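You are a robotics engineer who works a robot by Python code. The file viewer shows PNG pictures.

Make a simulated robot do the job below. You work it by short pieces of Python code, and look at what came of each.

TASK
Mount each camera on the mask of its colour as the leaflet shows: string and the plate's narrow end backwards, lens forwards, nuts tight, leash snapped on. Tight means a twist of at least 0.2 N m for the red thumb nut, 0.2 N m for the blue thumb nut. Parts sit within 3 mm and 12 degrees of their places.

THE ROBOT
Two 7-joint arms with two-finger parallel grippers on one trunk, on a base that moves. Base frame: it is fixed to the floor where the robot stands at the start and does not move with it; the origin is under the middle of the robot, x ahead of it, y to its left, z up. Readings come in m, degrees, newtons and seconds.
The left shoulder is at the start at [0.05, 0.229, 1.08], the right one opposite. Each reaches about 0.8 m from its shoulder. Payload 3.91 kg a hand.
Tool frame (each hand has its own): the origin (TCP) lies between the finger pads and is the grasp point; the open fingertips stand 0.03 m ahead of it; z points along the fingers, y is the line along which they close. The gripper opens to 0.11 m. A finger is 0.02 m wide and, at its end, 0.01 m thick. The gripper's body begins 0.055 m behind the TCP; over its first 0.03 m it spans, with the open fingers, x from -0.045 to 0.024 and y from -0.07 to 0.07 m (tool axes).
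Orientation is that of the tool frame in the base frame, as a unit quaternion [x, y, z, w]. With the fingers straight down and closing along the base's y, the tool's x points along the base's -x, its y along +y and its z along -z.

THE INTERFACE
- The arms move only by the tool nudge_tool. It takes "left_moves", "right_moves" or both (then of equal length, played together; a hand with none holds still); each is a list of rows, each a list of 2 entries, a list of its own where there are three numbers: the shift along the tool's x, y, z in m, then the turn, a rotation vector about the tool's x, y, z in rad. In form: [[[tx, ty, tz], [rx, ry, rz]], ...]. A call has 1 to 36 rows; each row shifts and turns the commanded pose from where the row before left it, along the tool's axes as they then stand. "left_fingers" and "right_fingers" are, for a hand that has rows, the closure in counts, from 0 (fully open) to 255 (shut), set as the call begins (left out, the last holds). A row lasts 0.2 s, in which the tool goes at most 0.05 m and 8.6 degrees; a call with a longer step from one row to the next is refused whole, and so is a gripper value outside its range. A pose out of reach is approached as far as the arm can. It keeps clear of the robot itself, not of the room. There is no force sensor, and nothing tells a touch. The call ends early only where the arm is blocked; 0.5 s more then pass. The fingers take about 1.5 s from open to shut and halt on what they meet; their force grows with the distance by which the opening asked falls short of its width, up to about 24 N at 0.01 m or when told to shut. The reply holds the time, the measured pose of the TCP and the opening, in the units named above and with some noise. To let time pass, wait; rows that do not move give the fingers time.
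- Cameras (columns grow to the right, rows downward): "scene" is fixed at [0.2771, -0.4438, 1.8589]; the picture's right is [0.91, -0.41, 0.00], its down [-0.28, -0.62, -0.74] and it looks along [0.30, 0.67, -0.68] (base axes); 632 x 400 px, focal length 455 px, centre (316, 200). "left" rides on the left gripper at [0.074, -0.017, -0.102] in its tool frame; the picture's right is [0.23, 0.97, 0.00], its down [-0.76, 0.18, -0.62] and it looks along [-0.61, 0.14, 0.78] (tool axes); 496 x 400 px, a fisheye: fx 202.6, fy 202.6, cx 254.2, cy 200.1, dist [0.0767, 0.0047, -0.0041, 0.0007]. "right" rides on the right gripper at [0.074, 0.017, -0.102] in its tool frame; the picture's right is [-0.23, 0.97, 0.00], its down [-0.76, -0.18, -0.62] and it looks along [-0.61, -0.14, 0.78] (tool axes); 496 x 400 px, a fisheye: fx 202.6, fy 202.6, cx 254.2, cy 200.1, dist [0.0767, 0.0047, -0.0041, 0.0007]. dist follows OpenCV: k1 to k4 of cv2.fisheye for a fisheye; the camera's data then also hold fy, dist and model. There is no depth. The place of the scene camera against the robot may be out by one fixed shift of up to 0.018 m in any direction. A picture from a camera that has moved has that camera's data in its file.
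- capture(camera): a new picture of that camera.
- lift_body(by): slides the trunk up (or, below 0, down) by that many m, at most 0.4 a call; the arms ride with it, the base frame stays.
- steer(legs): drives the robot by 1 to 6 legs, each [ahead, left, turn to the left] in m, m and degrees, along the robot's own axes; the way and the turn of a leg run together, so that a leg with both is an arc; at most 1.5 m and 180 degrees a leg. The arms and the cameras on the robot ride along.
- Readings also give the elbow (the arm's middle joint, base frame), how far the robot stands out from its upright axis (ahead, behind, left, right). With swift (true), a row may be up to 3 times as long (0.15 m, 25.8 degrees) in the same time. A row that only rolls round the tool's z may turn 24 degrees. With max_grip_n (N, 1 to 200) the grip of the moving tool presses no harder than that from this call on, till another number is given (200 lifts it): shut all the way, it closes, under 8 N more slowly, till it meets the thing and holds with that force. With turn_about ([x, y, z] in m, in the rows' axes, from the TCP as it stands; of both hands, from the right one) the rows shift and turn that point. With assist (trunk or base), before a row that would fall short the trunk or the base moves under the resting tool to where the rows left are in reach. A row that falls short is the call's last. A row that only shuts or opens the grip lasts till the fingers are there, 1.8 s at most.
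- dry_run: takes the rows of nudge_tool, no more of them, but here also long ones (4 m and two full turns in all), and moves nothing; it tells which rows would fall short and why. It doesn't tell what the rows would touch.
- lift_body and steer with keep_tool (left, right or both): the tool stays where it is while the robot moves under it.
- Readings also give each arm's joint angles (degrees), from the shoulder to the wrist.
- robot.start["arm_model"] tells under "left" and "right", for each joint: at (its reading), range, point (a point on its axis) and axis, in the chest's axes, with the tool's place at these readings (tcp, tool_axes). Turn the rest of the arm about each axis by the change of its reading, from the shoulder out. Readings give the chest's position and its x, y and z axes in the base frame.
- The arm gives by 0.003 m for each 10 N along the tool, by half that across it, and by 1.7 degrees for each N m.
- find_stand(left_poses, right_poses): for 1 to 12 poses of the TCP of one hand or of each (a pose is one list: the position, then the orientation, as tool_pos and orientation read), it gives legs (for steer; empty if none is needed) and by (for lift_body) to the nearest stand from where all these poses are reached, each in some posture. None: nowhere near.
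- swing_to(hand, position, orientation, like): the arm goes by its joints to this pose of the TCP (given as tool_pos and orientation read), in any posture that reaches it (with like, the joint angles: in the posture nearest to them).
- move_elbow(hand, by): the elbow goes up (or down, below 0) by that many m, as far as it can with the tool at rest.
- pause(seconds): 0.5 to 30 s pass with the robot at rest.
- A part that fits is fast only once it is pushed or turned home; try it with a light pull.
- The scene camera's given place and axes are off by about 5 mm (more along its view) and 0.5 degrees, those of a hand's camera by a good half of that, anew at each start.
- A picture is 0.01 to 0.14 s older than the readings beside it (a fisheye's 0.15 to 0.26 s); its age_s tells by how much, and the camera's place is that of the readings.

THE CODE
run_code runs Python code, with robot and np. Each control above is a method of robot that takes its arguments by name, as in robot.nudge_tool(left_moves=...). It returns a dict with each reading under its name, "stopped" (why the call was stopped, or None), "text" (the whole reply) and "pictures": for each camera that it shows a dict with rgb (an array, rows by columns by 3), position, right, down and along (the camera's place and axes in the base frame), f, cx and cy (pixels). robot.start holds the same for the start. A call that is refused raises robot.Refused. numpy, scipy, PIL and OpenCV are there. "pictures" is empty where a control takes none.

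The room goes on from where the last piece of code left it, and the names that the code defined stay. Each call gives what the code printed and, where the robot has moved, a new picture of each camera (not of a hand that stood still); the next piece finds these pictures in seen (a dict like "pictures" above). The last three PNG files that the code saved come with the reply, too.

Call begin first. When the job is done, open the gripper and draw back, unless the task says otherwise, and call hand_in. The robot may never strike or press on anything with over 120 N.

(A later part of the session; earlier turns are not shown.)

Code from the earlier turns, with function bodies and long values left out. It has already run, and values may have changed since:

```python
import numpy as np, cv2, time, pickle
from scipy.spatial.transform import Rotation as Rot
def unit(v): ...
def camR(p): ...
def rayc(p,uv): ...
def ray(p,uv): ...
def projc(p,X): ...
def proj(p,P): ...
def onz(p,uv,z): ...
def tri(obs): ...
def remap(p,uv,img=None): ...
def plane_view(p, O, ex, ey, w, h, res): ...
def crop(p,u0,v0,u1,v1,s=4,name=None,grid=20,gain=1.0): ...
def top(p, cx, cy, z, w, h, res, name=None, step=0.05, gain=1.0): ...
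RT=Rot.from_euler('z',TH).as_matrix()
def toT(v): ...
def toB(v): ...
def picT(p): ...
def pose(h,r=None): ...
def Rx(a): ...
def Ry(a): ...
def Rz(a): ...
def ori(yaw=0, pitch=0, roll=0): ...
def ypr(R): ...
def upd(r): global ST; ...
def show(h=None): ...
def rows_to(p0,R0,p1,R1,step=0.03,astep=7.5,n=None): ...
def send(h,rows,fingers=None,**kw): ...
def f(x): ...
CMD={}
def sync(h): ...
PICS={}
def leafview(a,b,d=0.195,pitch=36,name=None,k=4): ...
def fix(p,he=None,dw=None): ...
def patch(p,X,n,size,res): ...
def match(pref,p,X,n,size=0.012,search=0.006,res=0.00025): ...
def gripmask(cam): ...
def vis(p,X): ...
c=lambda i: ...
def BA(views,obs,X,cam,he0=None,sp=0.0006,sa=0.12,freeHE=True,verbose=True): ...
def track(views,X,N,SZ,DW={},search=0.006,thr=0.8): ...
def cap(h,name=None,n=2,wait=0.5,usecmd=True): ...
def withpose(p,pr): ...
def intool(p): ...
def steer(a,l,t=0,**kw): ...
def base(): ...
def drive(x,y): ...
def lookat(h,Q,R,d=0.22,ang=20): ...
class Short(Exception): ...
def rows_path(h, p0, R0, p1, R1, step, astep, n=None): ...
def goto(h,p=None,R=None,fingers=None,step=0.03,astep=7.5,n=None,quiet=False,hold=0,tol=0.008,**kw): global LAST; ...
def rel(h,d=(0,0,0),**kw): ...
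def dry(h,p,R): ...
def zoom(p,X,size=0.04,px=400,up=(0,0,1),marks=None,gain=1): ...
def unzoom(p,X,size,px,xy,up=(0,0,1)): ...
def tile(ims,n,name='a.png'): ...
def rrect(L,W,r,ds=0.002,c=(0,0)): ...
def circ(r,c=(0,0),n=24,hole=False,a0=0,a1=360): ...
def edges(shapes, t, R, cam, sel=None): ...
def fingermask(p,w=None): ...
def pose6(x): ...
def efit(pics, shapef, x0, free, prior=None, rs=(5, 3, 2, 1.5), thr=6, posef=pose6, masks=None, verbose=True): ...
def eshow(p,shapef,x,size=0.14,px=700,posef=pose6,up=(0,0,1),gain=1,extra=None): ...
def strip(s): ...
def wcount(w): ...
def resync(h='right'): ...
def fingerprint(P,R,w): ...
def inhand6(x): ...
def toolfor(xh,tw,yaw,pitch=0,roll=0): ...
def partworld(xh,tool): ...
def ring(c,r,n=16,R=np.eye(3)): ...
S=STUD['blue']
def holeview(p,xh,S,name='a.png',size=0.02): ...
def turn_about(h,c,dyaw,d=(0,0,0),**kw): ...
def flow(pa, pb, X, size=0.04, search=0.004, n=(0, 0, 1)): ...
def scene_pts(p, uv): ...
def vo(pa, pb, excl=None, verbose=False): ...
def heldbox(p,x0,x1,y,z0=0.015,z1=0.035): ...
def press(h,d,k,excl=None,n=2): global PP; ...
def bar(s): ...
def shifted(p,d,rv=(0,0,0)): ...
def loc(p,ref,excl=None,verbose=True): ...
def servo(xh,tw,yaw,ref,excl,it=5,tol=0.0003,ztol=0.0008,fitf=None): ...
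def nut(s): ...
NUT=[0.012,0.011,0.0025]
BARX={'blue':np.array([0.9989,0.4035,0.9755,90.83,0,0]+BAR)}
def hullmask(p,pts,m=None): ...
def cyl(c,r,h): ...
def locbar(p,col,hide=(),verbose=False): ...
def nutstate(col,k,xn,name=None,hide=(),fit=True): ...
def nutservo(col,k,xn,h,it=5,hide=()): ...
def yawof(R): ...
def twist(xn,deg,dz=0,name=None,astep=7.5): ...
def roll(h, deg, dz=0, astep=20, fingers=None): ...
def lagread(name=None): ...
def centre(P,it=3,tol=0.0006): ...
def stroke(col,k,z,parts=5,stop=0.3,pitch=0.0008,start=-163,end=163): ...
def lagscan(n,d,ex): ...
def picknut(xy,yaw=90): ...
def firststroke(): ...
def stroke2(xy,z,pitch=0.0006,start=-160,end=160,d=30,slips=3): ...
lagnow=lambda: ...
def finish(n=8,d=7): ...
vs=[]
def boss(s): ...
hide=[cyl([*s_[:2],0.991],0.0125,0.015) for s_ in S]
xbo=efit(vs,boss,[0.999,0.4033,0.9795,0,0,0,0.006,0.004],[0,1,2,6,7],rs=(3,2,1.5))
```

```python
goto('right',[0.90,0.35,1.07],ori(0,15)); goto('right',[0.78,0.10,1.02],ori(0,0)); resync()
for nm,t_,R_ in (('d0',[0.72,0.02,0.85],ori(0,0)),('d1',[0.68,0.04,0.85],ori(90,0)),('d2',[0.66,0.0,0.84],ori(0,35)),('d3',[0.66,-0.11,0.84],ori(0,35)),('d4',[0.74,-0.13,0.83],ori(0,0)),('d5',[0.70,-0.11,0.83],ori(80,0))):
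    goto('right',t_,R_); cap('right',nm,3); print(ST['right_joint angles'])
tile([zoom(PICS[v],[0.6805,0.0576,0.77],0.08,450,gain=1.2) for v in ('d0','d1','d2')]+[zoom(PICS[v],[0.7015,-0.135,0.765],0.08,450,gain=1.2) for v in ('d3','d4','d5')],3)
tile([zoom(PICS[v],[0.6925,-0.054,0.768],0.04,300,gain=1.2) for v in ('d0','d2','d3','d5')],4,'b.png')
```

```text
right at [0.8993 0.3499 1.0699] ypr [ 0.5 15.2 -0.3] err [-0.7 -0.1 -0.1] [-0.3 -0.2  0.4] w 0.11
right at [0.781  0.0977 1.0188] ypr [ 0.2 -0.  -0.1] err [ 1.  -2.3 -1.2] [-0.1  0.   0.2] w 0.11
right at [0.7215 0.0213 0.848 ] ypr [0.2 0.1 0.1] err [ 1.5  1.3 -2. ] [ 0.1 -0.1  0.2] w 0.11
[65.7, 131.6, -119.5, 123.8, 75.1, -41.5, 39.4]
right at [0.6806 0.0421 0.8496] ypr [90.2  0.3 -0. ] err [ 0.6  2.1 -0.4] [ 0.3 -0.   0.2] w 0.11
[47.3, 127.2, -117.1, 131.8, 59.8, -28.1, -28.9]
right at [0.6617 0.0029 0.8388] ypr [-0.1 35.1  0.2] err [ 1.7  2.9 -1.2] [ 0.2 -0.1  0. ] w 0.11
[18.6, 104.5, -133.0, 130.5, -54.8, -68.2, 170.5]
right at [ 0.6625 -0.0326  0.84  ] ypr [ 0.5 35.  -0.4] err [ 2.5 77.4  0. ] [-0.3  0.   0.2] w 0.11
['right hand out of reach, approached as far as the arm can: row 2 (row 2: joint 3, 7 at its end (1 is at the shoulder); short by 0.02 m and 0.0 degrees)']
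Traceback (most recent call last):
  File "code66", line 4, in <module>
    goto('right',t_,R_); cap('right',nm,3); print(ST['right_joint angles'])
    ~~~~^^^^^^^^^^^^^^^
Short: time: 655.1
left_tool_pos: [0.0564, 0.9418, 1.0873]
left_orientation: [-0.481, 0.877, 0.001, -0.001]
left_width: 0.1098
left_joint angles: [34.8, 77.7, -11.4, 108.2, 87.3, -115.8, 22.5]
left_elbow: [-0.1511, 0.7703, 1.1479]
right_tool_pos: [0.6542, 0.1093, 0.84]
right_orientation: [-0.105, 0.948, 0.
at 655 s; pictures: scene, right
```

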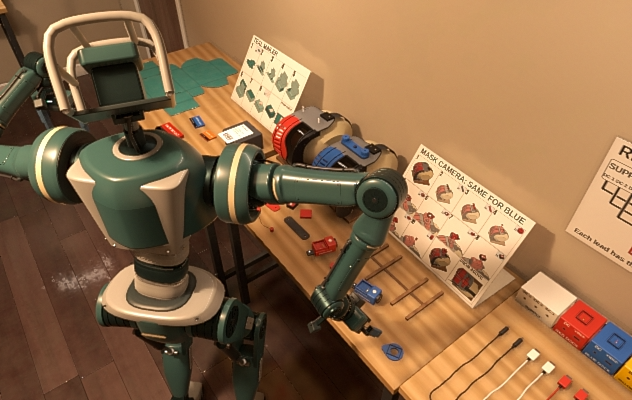

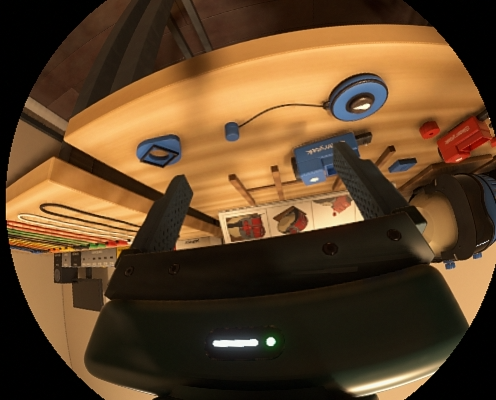

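```python
show('right'); cap('right','d3',3,usecmd=False)
goto('right',[0.72,0.03,0.90],ori(0,25)); show('right')
goto('right',[0.78,0.03,0.92],ori(0,0)); show('right')
tile([zoom(PICS[v],[0.6805,0.0576,0.77],0.08,450,gain=1.2) for v in ('d0','d1','d2')]+[zoom(PICS['d3'],[0.7015,-0.135,0.765],0.08,450,gain=1.2),zoom(PICS['d3'],[0.6925,-0.054,0.768],0.04,450,gain=1.2),zoom(PICS['d0'],[0.6925,-0.054,0.768],0.04,450,gain=1.2)],3)
```

```text
right p [ 0.6625 -0.0326  0.84  ] ypr [ 0.5 35.  -0.4] w 0.11 q [33.3, 112.0, -145.9, 125.3, -61.6, -59.4, 172.5] elb [ 0.668 -0.046  1.274]
right at [0.7201 0.0309 0.8987] ypr [ 0.  24.9 -0. ] err [ 0.1  0.9 -1.3] [-0.   0.1  0. ] w 0.11
right p [0.7201 0.0309 0.8987] ypr [ 0.  24.9 -0. ] w 0.11 q [22.2, 130.7, -110.7, 138.6, -32.9, -28.5, 152.5] elb [ 0.631 -0.02   1.367]
right at [0.7789 0.0261 0.9205] ypr [-0.2  0.1 -0. ] err [-1.1 -3.9  0.5] [-0.  -0.1 -0.2] w 0.11
right p [0.7789 0.0261 0.9205] ypr [-0.2  0.1 -0. ] w 0.11 q [-8.3, 134.9, -75.7, 121.6, -8.7, 13.0, 153.9] elb [0.701 0.07  1.398]
at 658 s; pictures: scene, right, a.png
```

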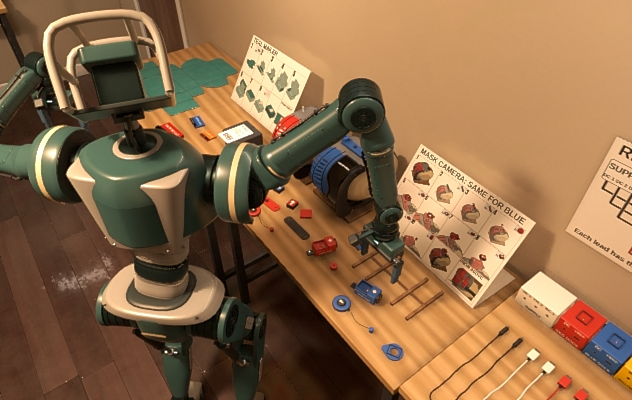

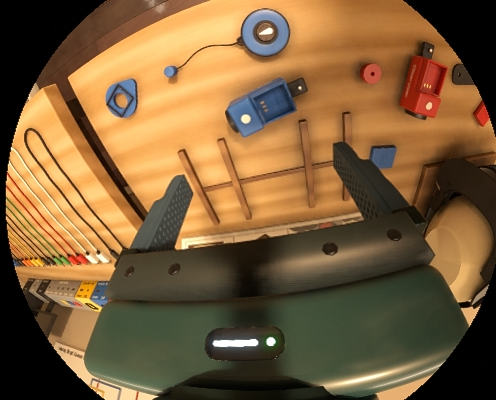

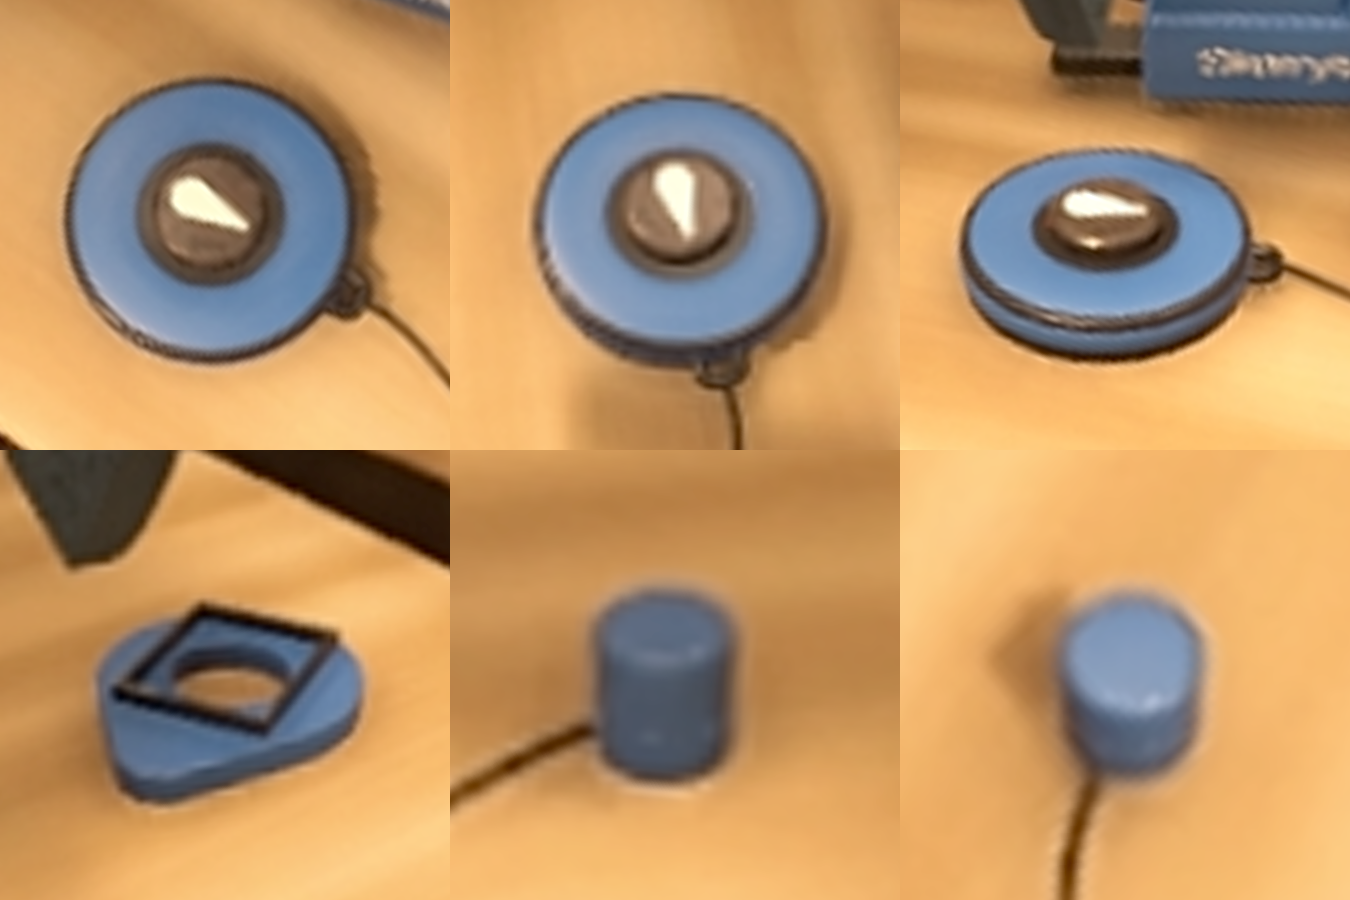

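```python
goto('right',[0.80,0.03,1.0],ori(0,0)); show('right')
def swing(h,p,R,like=None):
    kw={} if like is None else {'like':[float(a) for a in like]}
    r=upd(robot.swing_to(hand=h,position=toB(p).tolist(),orientation=Rot.from_matrix(RT@R).as_quat().tolist(),**kw)); upd(robot.pause(seconds=0.5)); CMD[h]=(np.asarray(p,float),R); show(h)
swing('right',[0.80,0.03,1.0],ori(0,0),[70,115,-85,115,95,-85,35])
```

```text
right at [0.8021 0.0285 1.0011] ypr [-0.1  0.1  0.2] err [ 2.1 -1.5  1.1] [ 0.2 -0.1 -0.1] w 0.11
right p [0.8021 0.0285 1.0011] ypr [-0.1  0.1  0.2] w 0.11 q [-0.1, 146.7, -75.1, 119.9, -16.7, 28.8, 162.6] elb [0.649 0.085 1.445]
right p [0.8005 0.0306 0.9994] ypr [-0.2 -0.  -0.1] w 0.11 q [69.3, 136.0, -85.7, 120.2, 97.8, -73.9, 29.0] elb [ 0.539 -0.092  1.274]
at 663 s; pictures: scene, right
```

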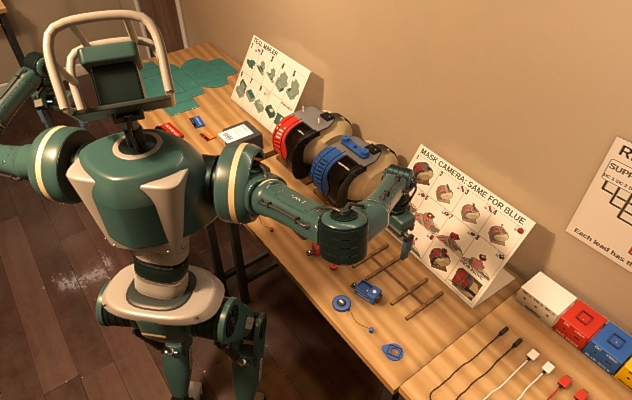

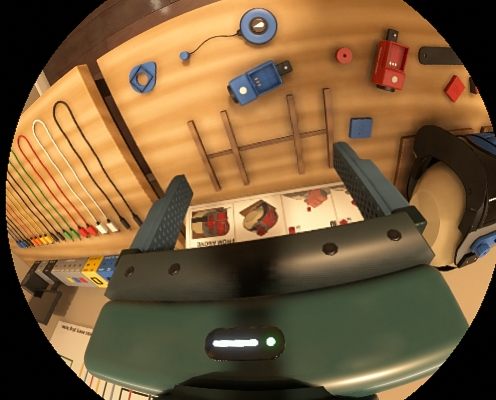

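```python
goto('right',[0.82,0.20,1.0],ori(0,0)); drive(0.23,0.14)
def disc(s): return [(*circ(s[0],n=60),-s[1],0),(*circ(s[2],n=30),None,s[3])]
def capm(s): return [(*circ(s[0],n=28),-s[1],0)]
vs=[PICS[k] for k in ('d0','d1','d2','d3')]
xd=efit(vs,disc,[0.6805,0.0576,0.770,0,0,0,0.025,0.010,0.0095,0.004],[0,1,2,6,7,8,9],rs=(3,2,1.5))
goto('right',[0.70,-0.06,0.85],ori(0,0)); cap('right','d4',3); show('right')
goto('right',[0.6925,-0.054,0.83],ori(90,0)); cap('right','d5',3); show('right')
v2=[PICS[k] for k in ('d0','d2','d3','d4','d5')]
xc=efit(v2,capm,[0.6925,-0.054,0.774,0,0,0,0.006,0.014],[0,1,2,6,7],rs=(3,2,1.5))
tile([eshow(q,disc,xd,0.07,360) for q in vs]+[eshow(q,capm,xc,0.035,360) for q in v2[1:]],4)
```

```text
right at [0.8176 0.1999 1.0005] ypr [-0.2 -0.  -0.3] err [-2.4 -0.1  0.5] [-0.3  0.  -0.2] w 0.11
left p [0.1698 0.7177 1.0873] ypr [45.2 -0.   0.2] w 0.1098 q [34.2, 77.8, -11.3, 108.3, 87.3, -115.3, 22.5] elb [-0.071  0.594  1.15 ]
right p [0.7322 0.0089 1.0005] ypr [-0.1 -0.  -0.3] w 0.11 q [64.9, 110.4, -72.0, 127.6, 93.4, -80.6, 63.7] elb [ 0.583 -0.248  1.239]
base [0.2278 0.1457 0.    ] 57.5 chest [0.2306 0.1445 1.1947] t 667.4
efit [0.6806 0.061  0.7696] [0. 0. 0.] [25.65  9.24  9.42  2.79] n [75, 80, 83, 86] med px 0.44
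right at [ 0.6994 -0.0593  0.8519] ypr [-0.1 -0.1  0.2] err [-0.6  0.7  1.9] [ 0.2  0.1 -0.1] w 0.11
right p [ 0.6995 -0.0593  0.8519] ypr [-0.1 -0.1  0.2] w 0.11 q [53.6, 111.4, -98.6, 124.1, 74.8, -47.5, 62.8] elb [ 0.582 -0.244  1.249]
right at [ 0.6927 -0.054   0.8316] ypr [90.   0.4  0. ] err [ 0.2 -0.   1.6] [0.4 0.  0. ] w 0.11
right p [ 0.6927 -0.0539  0.8318] ypr [89.9  0.4  0. ] w 0.11 q [46.1, 107.8, -96.5, 123.2, 70.8, -42.4, -21.7] elb [ 0.604 -0.231  1.244]
efit [ 0.6925 -0.0538  0.7724] [0. 0. 0.] [ 6.36 12.16] n [26, 28, 28, 28, 28] med px 0.32
at 674 s; pictures: scene, right, left, a.png
```

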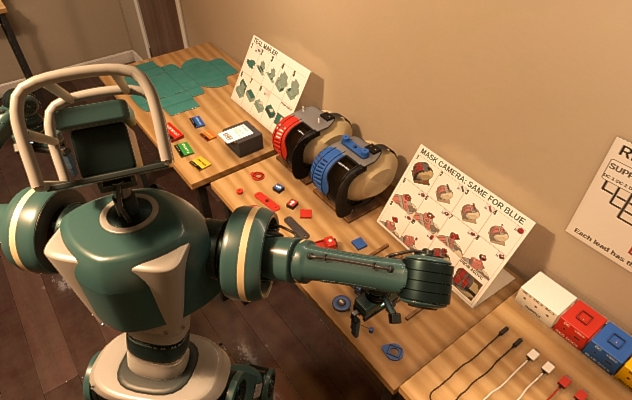

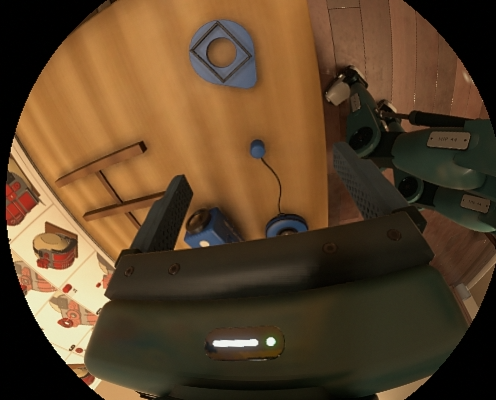

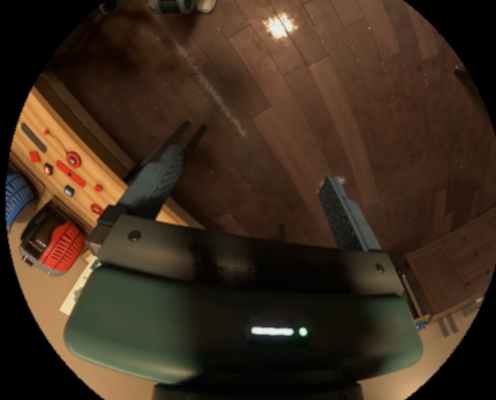

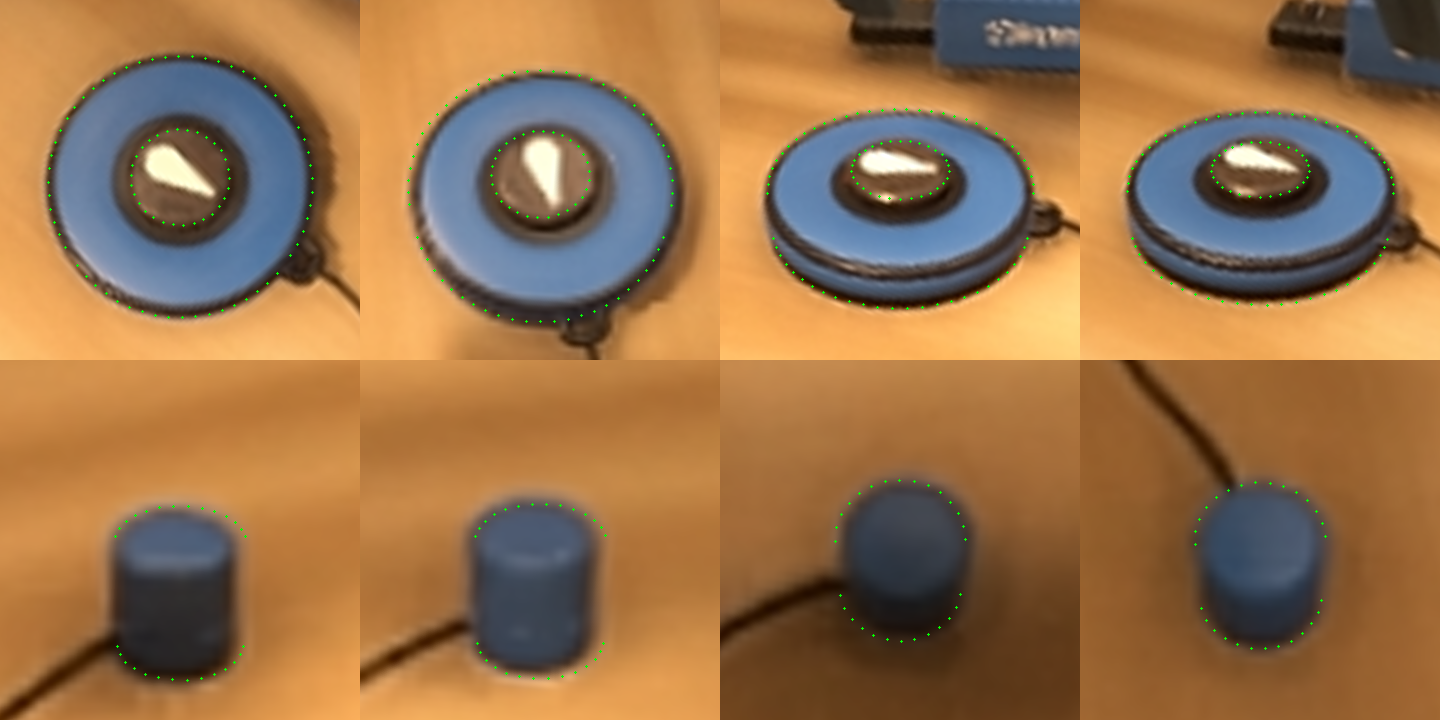

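```python
CAPM=[0.006,0.0125]
resync(); goto('right',[0.6925,-0.0538,0.81],ori(90,0),fingers=wcount(0.03),hold=3); goto('right',[0.6925,-0.0538,0.795],step=0.006)
for i in range(2):
    p=cap('right',None,2,usecmd=False); x_=efit([p],capm,[0.6925,-0.0538,0.7727,0,0,0]+CAPM,[0,1],rs=(3,2,1.5))
    e=x_[:3]+[0,0,0.0222]-p['tool'][0]; print(e*1000)
    if np.linalg.norm(e[:2])<0.0008: break
    rel('right',e*0.8)
zt=p['tool'][0][2]-0.7727
goto('right',fingers=wcount(0.016),hold=3); goto('right',fingers=255,hold=6,max_grip_n=12)
rel('right',(0,0.012,0.022),step=0.006); p=cap('right','e0',3)
xc=efit([intool(p)],capm,[0,0,zt,0,0,0]+CAPM,[0,1],posef=inhand6,rs=(2,1.5))
crop(p,180,120,340,250,6,'a.png',gain=1.3)
```

```text
right at [ 0.6914 -0.0543  0.809 ] ypr [90.3 -0.3 -0.1] err [-1.1 -0.5 -1. ] [-0.3 -0.1  0.3] w 0.0298
right at [ 0.6932 -0.0527  0.7934] ypr [90.3 -0.2  0. ] err [ 0.7  1.1 -1.6] [-0.2  0.   0.3] w 0.0298
efit [ 0.6921 -0.0539  0.7727] [0. 0. 0.] [ 6.  12.5] n [28] med px 0.37
[-0.4435 -1.1955  0.9939]
right at [ 0.6926 -0.0544  0.7948] ypr [90.3 -0.3 -0.1] err [ 0.5  0.4 -1. ] [-0.3 -0.1  0.3] w 0.0298
efit [ 0.6926 -0.0537  0.7727] [0. 0. 0.] [ 6.  12.5] n [28] med px 0.33
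[0.3525 0.2282 0.3379]
right at [ 0.6925 -0.0546  0.7948] ypr [90.3 -0.3 -0.1] err [ 0.3  0.2 -1. ] [-0.3 -0.1  0.3] w 0.0157
right at [ 0.6926 -0.0546  0.7949] ypr [90.3 -0.3 -0.1] err [ 0.4  0.2 -0.9] [-0.3 -0.1  0.3] w 0.0124
right at [ 0.6926 -0.0435  0.8164] ypr [90.2 -0.3 -0.1] err [ 0.5 -0.8 -1.4] [-0.3 -0.1  0.2] w 0.0124
efit [-0.0002 -0.0002  0.0219] [0. 0. 0.] [ 6.  12.5] n [9] med px 0.27
at 683 s; pictures: scene, right, a.png
```

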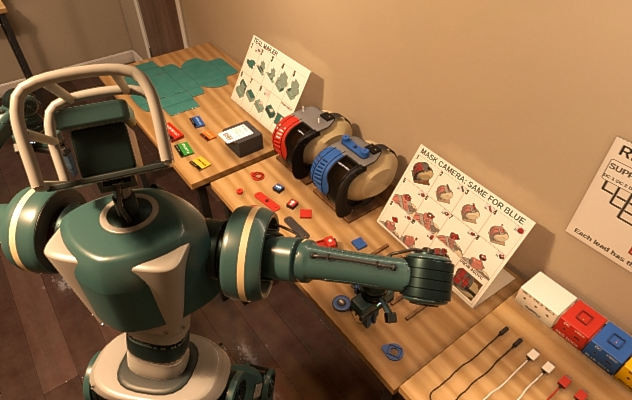

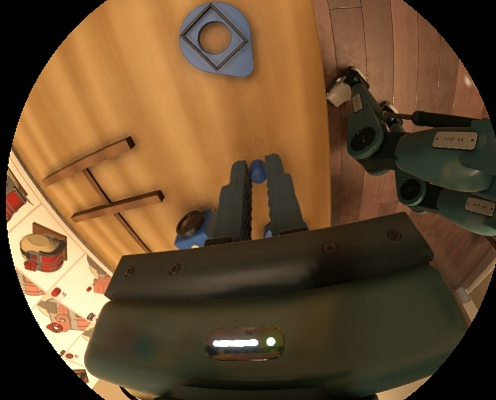

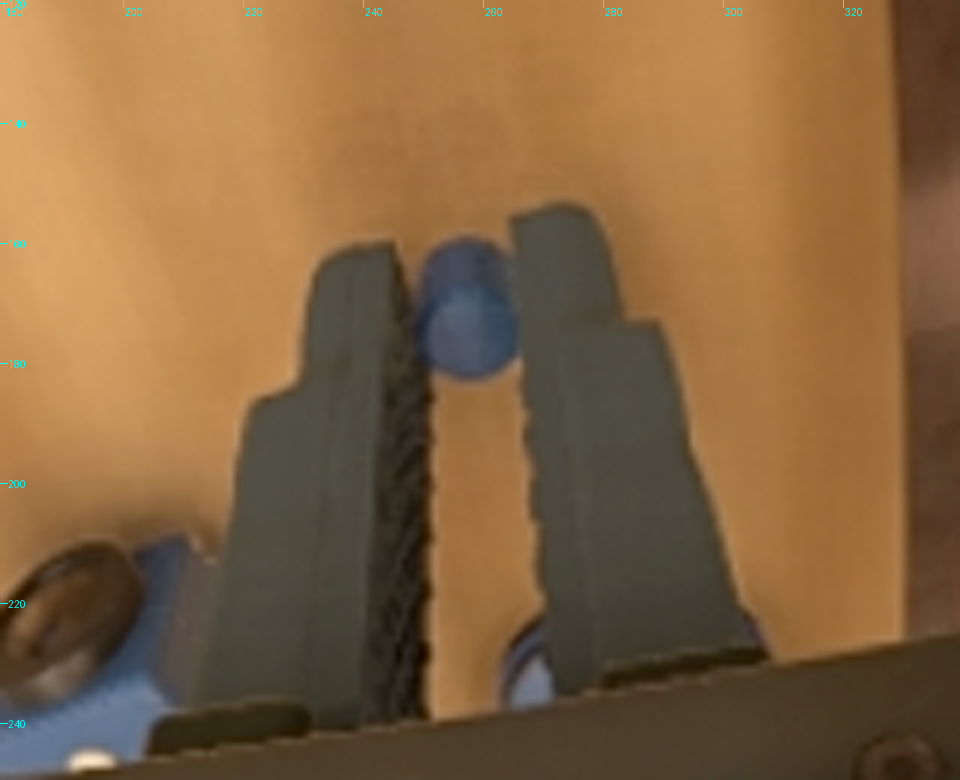

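```python
goto('right',[0.668,-0.012,0.818],ori(0,0),step=0.006); p=cap('right','e1',3); show('right')
crop(p,170,70,400,230,5,'a.png',gain=1.3)
```

```text
right at [ 0.6686 -0.0112  0.8166] ypr [ 0.1 -0.4 -0.2] err [ 0.6  0.8 -1.4] [-0.2  0.4  0.1] w 0.0124
right p [ 0.6686 -0.0113  0.8166] ypr [ 0.2 -0.3 -0.3] w 0.0124 q [52.2, 100.8, -102.3, 127.1, 60.9, -48.1, 81.8] elb [ 0.622 -0.221  1.217]
at 687 s; pictures: scene, right, a.png
```

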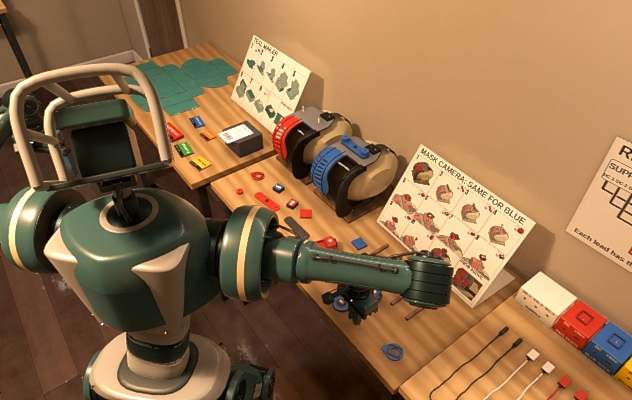

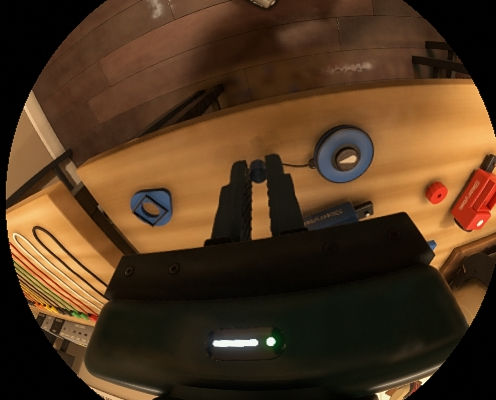

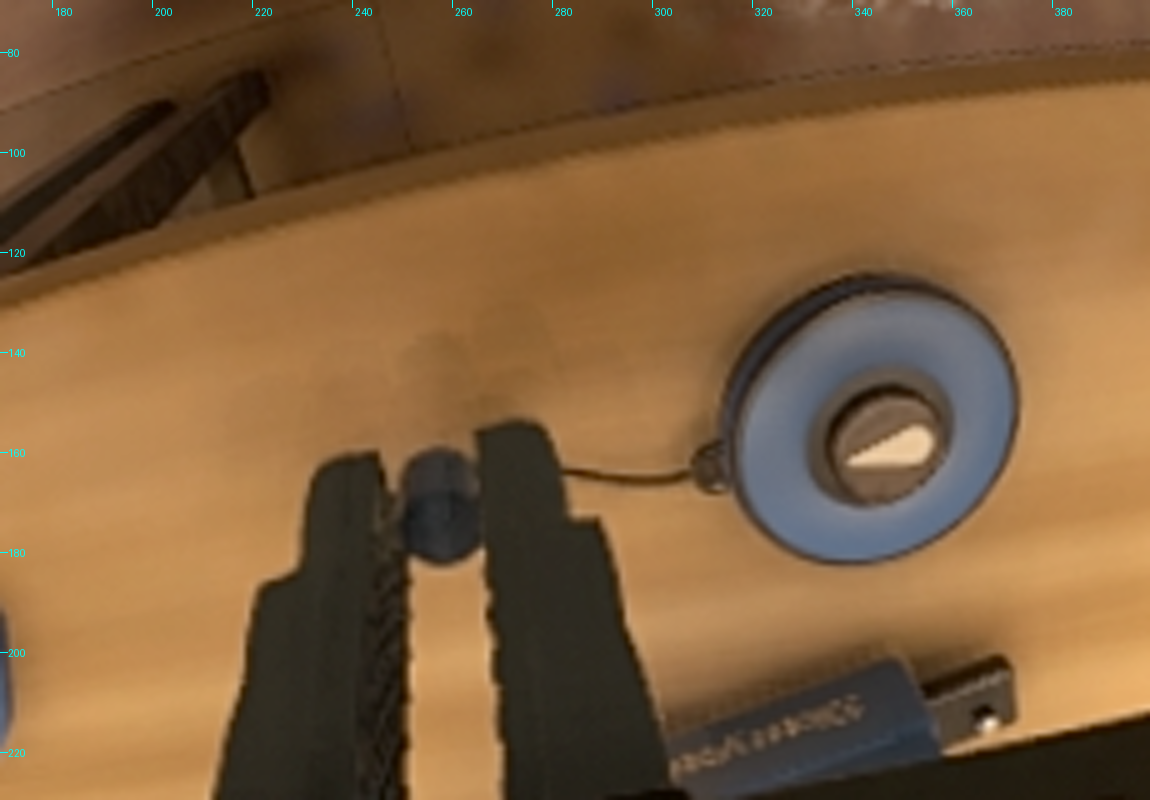

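```python
p=cap('right',None,2); xd=efit([p,PICS['d0'],PICS['d1']],disc,[0.6806,0.061,0.770,0,0,0,0.0255,0.010,0.0095,0.0032],[0,1],rs=(3,2,1.5))
def place_top(xh,tw):  # tool position that puts the held part's origin at tw, with the present commanded orientation
    return np.asarray(tw)-CMD['right'][1]@xh[:3]
goto('right',[0.665,0.03,0.82],ori(-45,0),step=0.008); goto('right',[0.6806,0.061,0.818],ori(-80,0),step=0.008); p=resync(); show('right')
p=cap('right','e2',3); crop(p,170,70,400,230,4,'a.png',gain=1.3)
xd=efit([p],disc,xd,[0,1],rs=(3,2,1.5))
goto('right',place_top(xc,[*xd[:2],0.7735+0.0127+0.003]),step=0.003); p=cap('right',None,2,usecmd=False); print(partworld(xc,p['tool'])[0])
```

```text
efit [0.681  0.0607 0.77  ] [0. 0. 0.] [25.5 10.   9.5  3.2] n [82, 75, 81] med px 0.44
right at [0.6645 0.029  0.8165] ypr [-44.9   0.3  -0.2] err [-0.5 -1.  -3.5] [-0.3 -0.1  0.1] w 0.0124
right at [0.6809 0.0595 0.815 ] ypr [-80.1  -0.1   0.1] err [ 0.3 -1.5 -3. ] [ 0.1 -0.1 -0.1] w 0.0124
right p [0.6806 0.0592 0.8149] ypr [-79.9  -0.1  -0.1] w 0.0124 q [55.0, 88.9, -97.6, 124.6, 62.0, -56.5, 169.4] elb [ 0.661 -0.185  1.18 ]
efit [0.6804 0.0621 0.77  ] [0. 0. 0.] [25.5 10.   9.5  3.2] n [46] med px 0.39
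right at [0.6813 0.0628 0.8124] ypr [-79.9  -0.1  -0.1] err [0.6 0.5 1.3] [-0.  -0.1  0. ] w 0.0124
[0.6813 0.0621 0.7907]
at 693 s; pictures: scene, right, a.png
```

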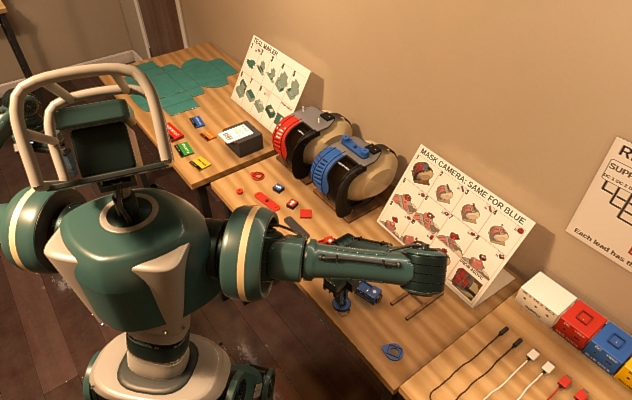

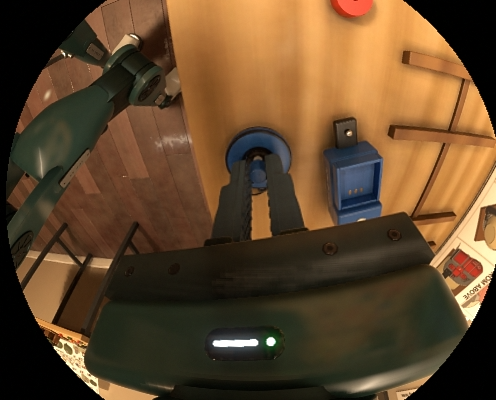

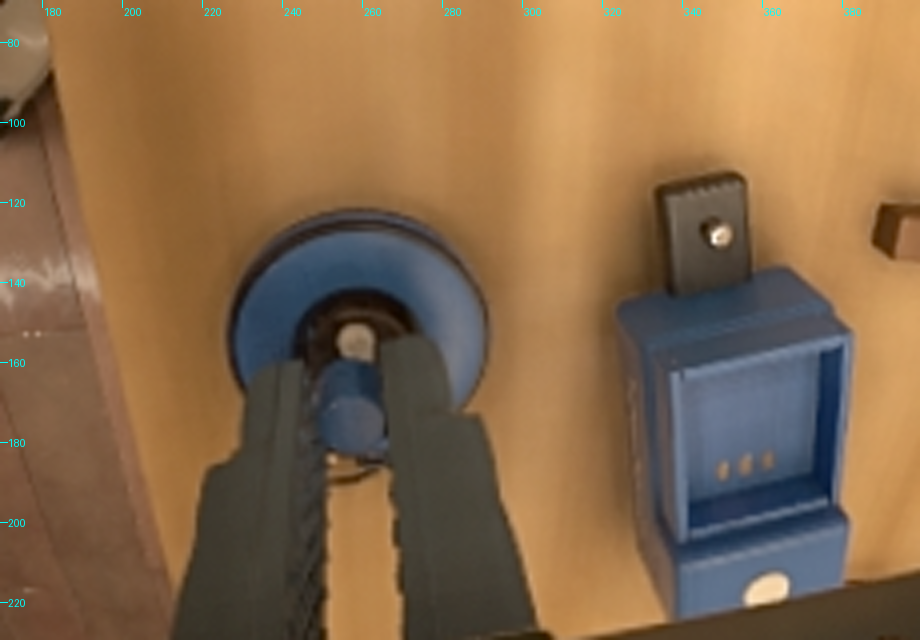

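```python
ex=heldbox(p,-0.01,0.01,0.01,0.02,0.036)
p=press('right',(0,0,-0.0015),3,ex); print(partworld(xc,p['tool'])[0])
goto('right',fingers=wcount(0.022),hold=4); p=cap('right',None,2); im0=crop(p,200,110,320,220,5,gain=1.3)
rel('right',(0,0,0.025),step=0.006); goto('right',[0.6806,0.061,0.84],ori(45,0),fingers=wcount(0.07)); p=cap('right','e3',3)
tile([im0,crop(p,200,80,320,190,5,gain=1.3)],2)
```

```text
step 0 moved mm [-0.05 -0.05 -0.89] turn [0.08 0.1  0.  ] total [-0.05 -0.05 -0.89] read [0.6818 0.0619 0.8106] read-cmd [ 1.1 -0.4  1. ] w 0.0124
step 1 moved mm [-0.18 -0.04 -1.99] turn [ 0.12 -0.01  0.07] total [-0.23 -0.09 -2.88] read [0.6809 0.0619 0.8086] read-cmd [ 0.2 -0.4  0.5] w 0.0121
step 2 moved mm [ 0.01 -0.03 -0.71] turn [ 0.07  0.09 -0.03] total [-0.22 -0.11 -3.6 ] read [0.6819 0.0621 0.8077] read-cmd [ 1.2 -0.3  1.1] w 0.0121
[0.6816 0.0618 0.7858]
right at [0.6822 0.0622 0.8072] ypr [-79.9   0.3  -0.5] err [ 1.5 -0.1  0.6] [-0.5  0.3  0. ] w 0.0211
right at [0.6838 0.0625 0.8338] ypr [-79.9   0.4  -0.4] err [3.1 0.1 2.2] [-0.6  0.2  0. ] w 0.0211
right at [0.6816 0.0615 0.8411] ypr [44.9 -0.1 -0.6] err [1.  0.5 1.1] [-0.5 -0.4 -0.1] w 0.0708
at 704 s; pictures: scene, right, a.png
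```

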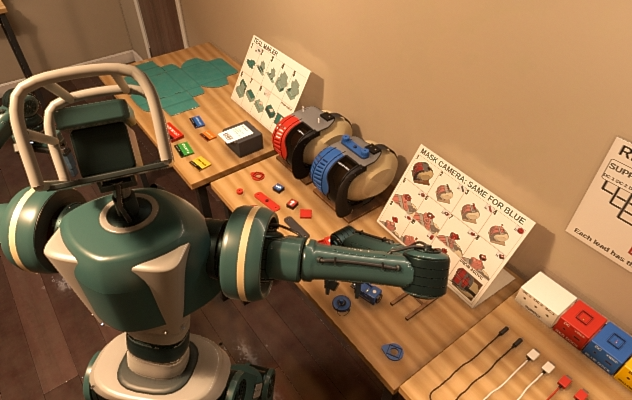

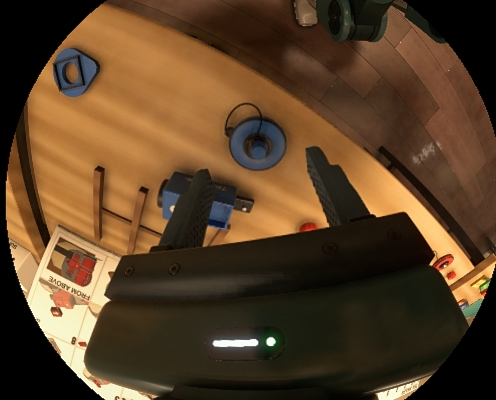

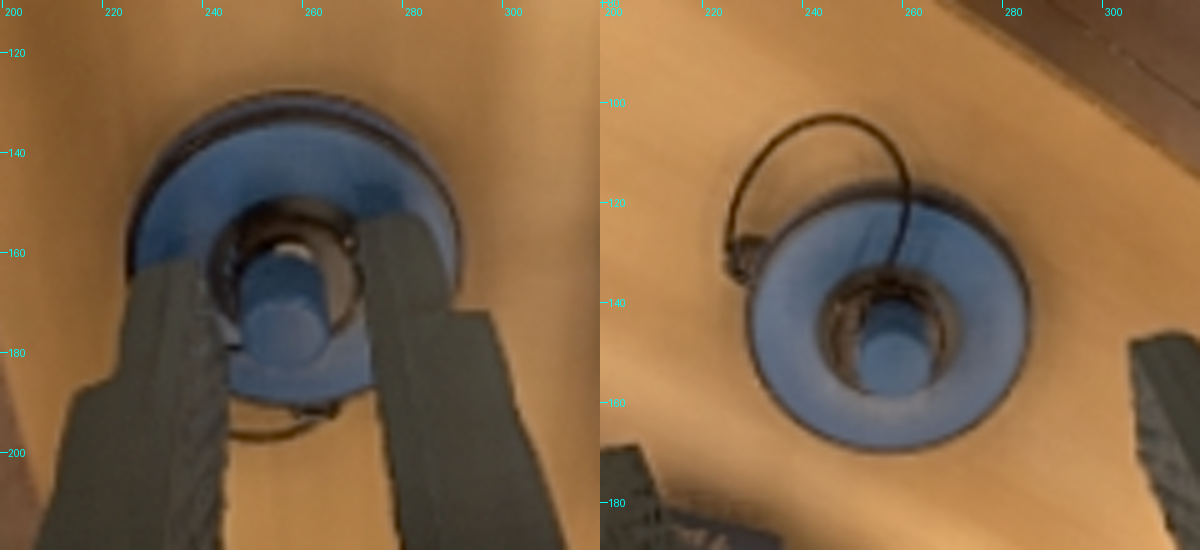

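```python
p=resync(); p=cap('right','e3',3)
DISC=[0.0255,0.010,0.0095,0.0032]
def disco(s): return [(*circ(s[0],n=60),-s[1],0)]
xd=efit([p],disco,[0.681,0.061,0.770,0,0,0]+DISC,[0,1],rs=(3,2,1.5))
tile([top(PICS[v],0.681,0.061,0.765,0.09,0.09,0.0002,step=0.01,gain=1.3) for v in ('d0','d1','e3')],3)
goto('right',[*xd[:2],0.81],ori(45,0),fingers=wcount(0.066),step=0.01); goto('right',[*xd[:2],0.7932],step=0.005)
for i in range(3):
    p=cap('right','e4',2,usecmd=False); x_=efit([p],disco,xd,[0,1],rs=(3,2,1.5),verbose=False)
    e=x_[:3]+[0,0,0.0232]-p['tool'][0]; print(e*1000)
    if np.linalg.norm(e[:2])<0.0008 and abs(e[2])<0.001 or i==2: break
    rel('right',e*0.8)
```

```text
efit [0.6823 0.0611 0.77  ] [0. 0. 0.] [25.5 10.   9.5  3.2] n [57] med px 0.33
right at [0.6814 0.0626 0.8107] ypr [45.3 -0.2 -0. ] err [-0.9  1.5  0.7] [-0.1  0.1  0.3] w 0.0655
right at [0.6811 0.0609 0.7943] ypr [45.3 -0.2 -0. ] err [-1.2 -0.2  1.1] [-0.1  0.1  0.3] w 0.0655
[ 0.1472 -0.7353 -0.7744]
at 708 s; pictures: scene, right, a.png
```

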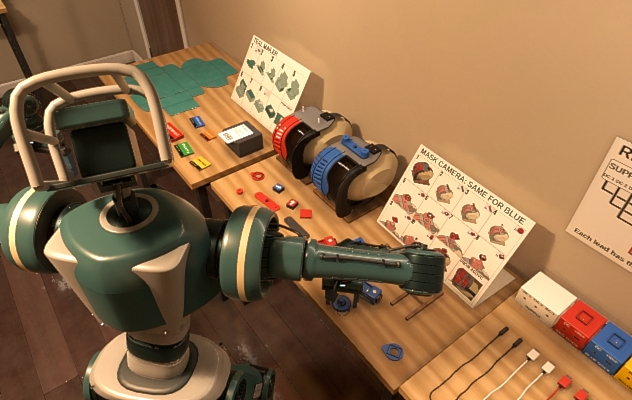

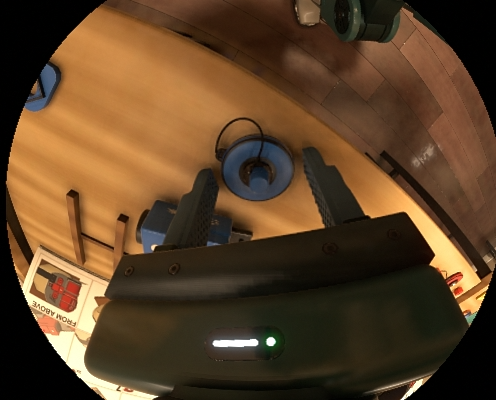

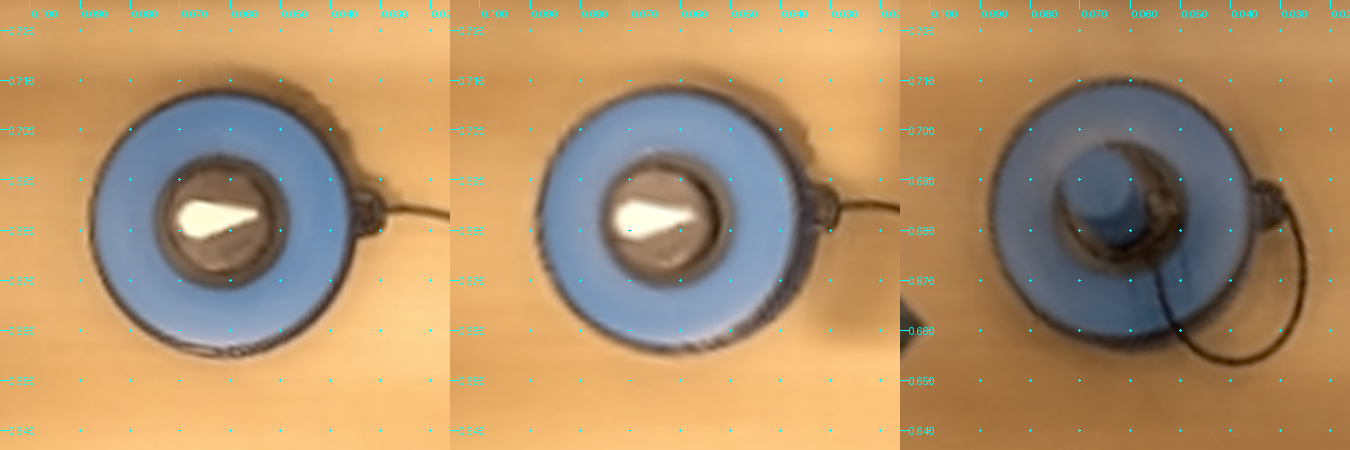

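```python
zt=p['tool'][0][2]-0.770; a_=(-85.5-(ypr(p['tool'][1])[0]+180))%360; print(zt,a_)
goto('right',fingers=wcount(0.055),hold=3,max_grip_n=200); goto('right',fingers=wcount(0.049),hold=3); goto('right',fingers=255,hold=4)
rel('right',(0,0,0.04),step=0.005); p=cap('right','e5',3); t=intool(p)
xh=efit([t],disco,[0,0,zt,a_,0,0]+DISC,[0,1],posef=inhand6,rs=(2,1.5))
th,Rh=inhand6(xh)
tile([eshow(t,disco,xh,0.09,600,posef=inhand6,up=(0,0,-1),gain=1.3,extra=[th+Rh@np.array([r_,0,-0.005]) for r_ in (0.027,0.029,0.031,0.033)])],1)
```

```text
0.023974375548930227 49.17360293907768
right at [0.6811 0.0609 0.7946] ypr [45.3 -0.2 -0. ] err [-1.2 -0.2  1.4] [-0.1  0.1  0.3] w 0.0553
right at [0.681  0.0608 0.7946] ypr [45.3 -0.2 -0. ] err [-1.3 -0.3  1.4] [-0.1  0.1  0.3] w 0.0521
right at [0.681  0.0609 0.7946] ypr [45.3 -0.2 -0. ] err [-1.3 -0.2  1.4] [-0.1  0.1  0.3] w 0.0516
right at [0.6826 0.0616 0.834 ] ypr [45.3 -0.2 -0. ] err [0.3 0.5 0.8] [-0.1  0.1  0.3] w 0.0516
efit [0.0007 0.0004 0.024 ] [49.17  0.    0.  ] [25.5 10.   9.5  3.2] n [44] med px 0.32
at 714 s; pictures: scene, right, a.png
```

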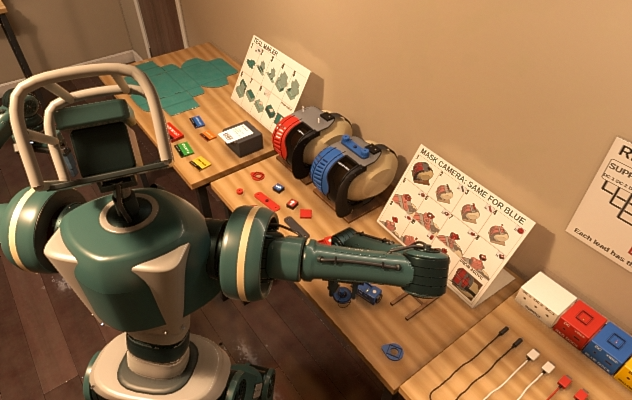

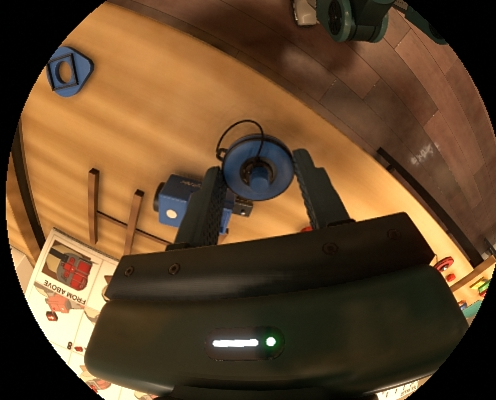

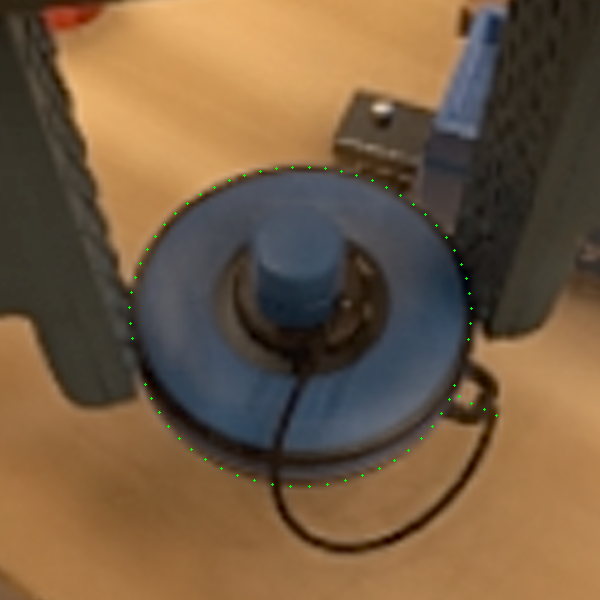

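```python
DISC[0]=0.026; xh[6]=0.026
goto('right',[0.76,0.03,0.95],ori(70,0),step=0.015,astep=5); goto('right',[0.78,0.03,1.06],ori(100,0),step=0.015,astep=5)
drive(0.315,0.36)
BOSS={'blue':np.array([0.9993,0.4030,0.9757])}; YAWM={'blue':0.7}
P_,R_=toolfor(xh,BOSS['blue']+[0,0,0.010+0.05],0.7); goto('right',P_,R_,step=0.015,astep=5); p=resync(); show('right')
p=cap('right','e6',3); x_=efit([intool(p)],disco,xh,[0,1],posef=inhand6,rs=(2,1.5))
tile([eshow(p,boss,xbo,0.14,700,gain=1.2,extra=np.vstack([ring([*s_[:2],0.991],0.012,24) for s_ in S]))],1)
```

```text
right at [0.7617 0.0294 0.9515] ypr [70.   0.2  0.6] err [ 1.7 -0.6  1.5] [ 0.4  0.5 -0. ] w 0.0516
right at [0.7811 0.0306 1.0602] ypr [100.    0.1   0.5] err [1.1 0.6 0.2] [ 0.   0.5 -0. ] w 0.0516
left p [0.2575 0.9374 1.087 ] ypr [45.2 -0.   0.2] w 0.1098 q [33.7, 78.1, -11.3, 108.4, 87.4, -114.8, 22.4] elb [0.013 0.813 1.153]
right p [0.8692 0.249  1.0598] ypr [100.4   0.1   0.5] w 0.0516 q [70.8, 100.5, -63.4, 115.4, 96.9, -95.7, -39.1] elb [ 0.707 -0.001  1.221]
base [0.3165 0.3608 0.    ] 57.5 chest [0.3182 0.3639 1.1978] t 721.1
right at [0.9993 0.4035 1.0604] ypr [131.4   0.1   0.1] err [ 0.2 -0.3  0.7] [-0.   0.2 -0.1] w 0.0516
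right p [0.9996 0.4039 1.0604] ypr [131.4   0.1   0.1] w 0.0516 q [79.8, 59.8, -63.5, 72.7, 79.6, -105.3, -75.9] elb [0.817 0.178 1.176]
efit [0.0004 0.0001 0.024 ] [49.17  0.    0.  ] [26.  10.   9.5  3.2] n [39] med px 0.22
at 725 s; pictures: scene, right, left, a.png
```

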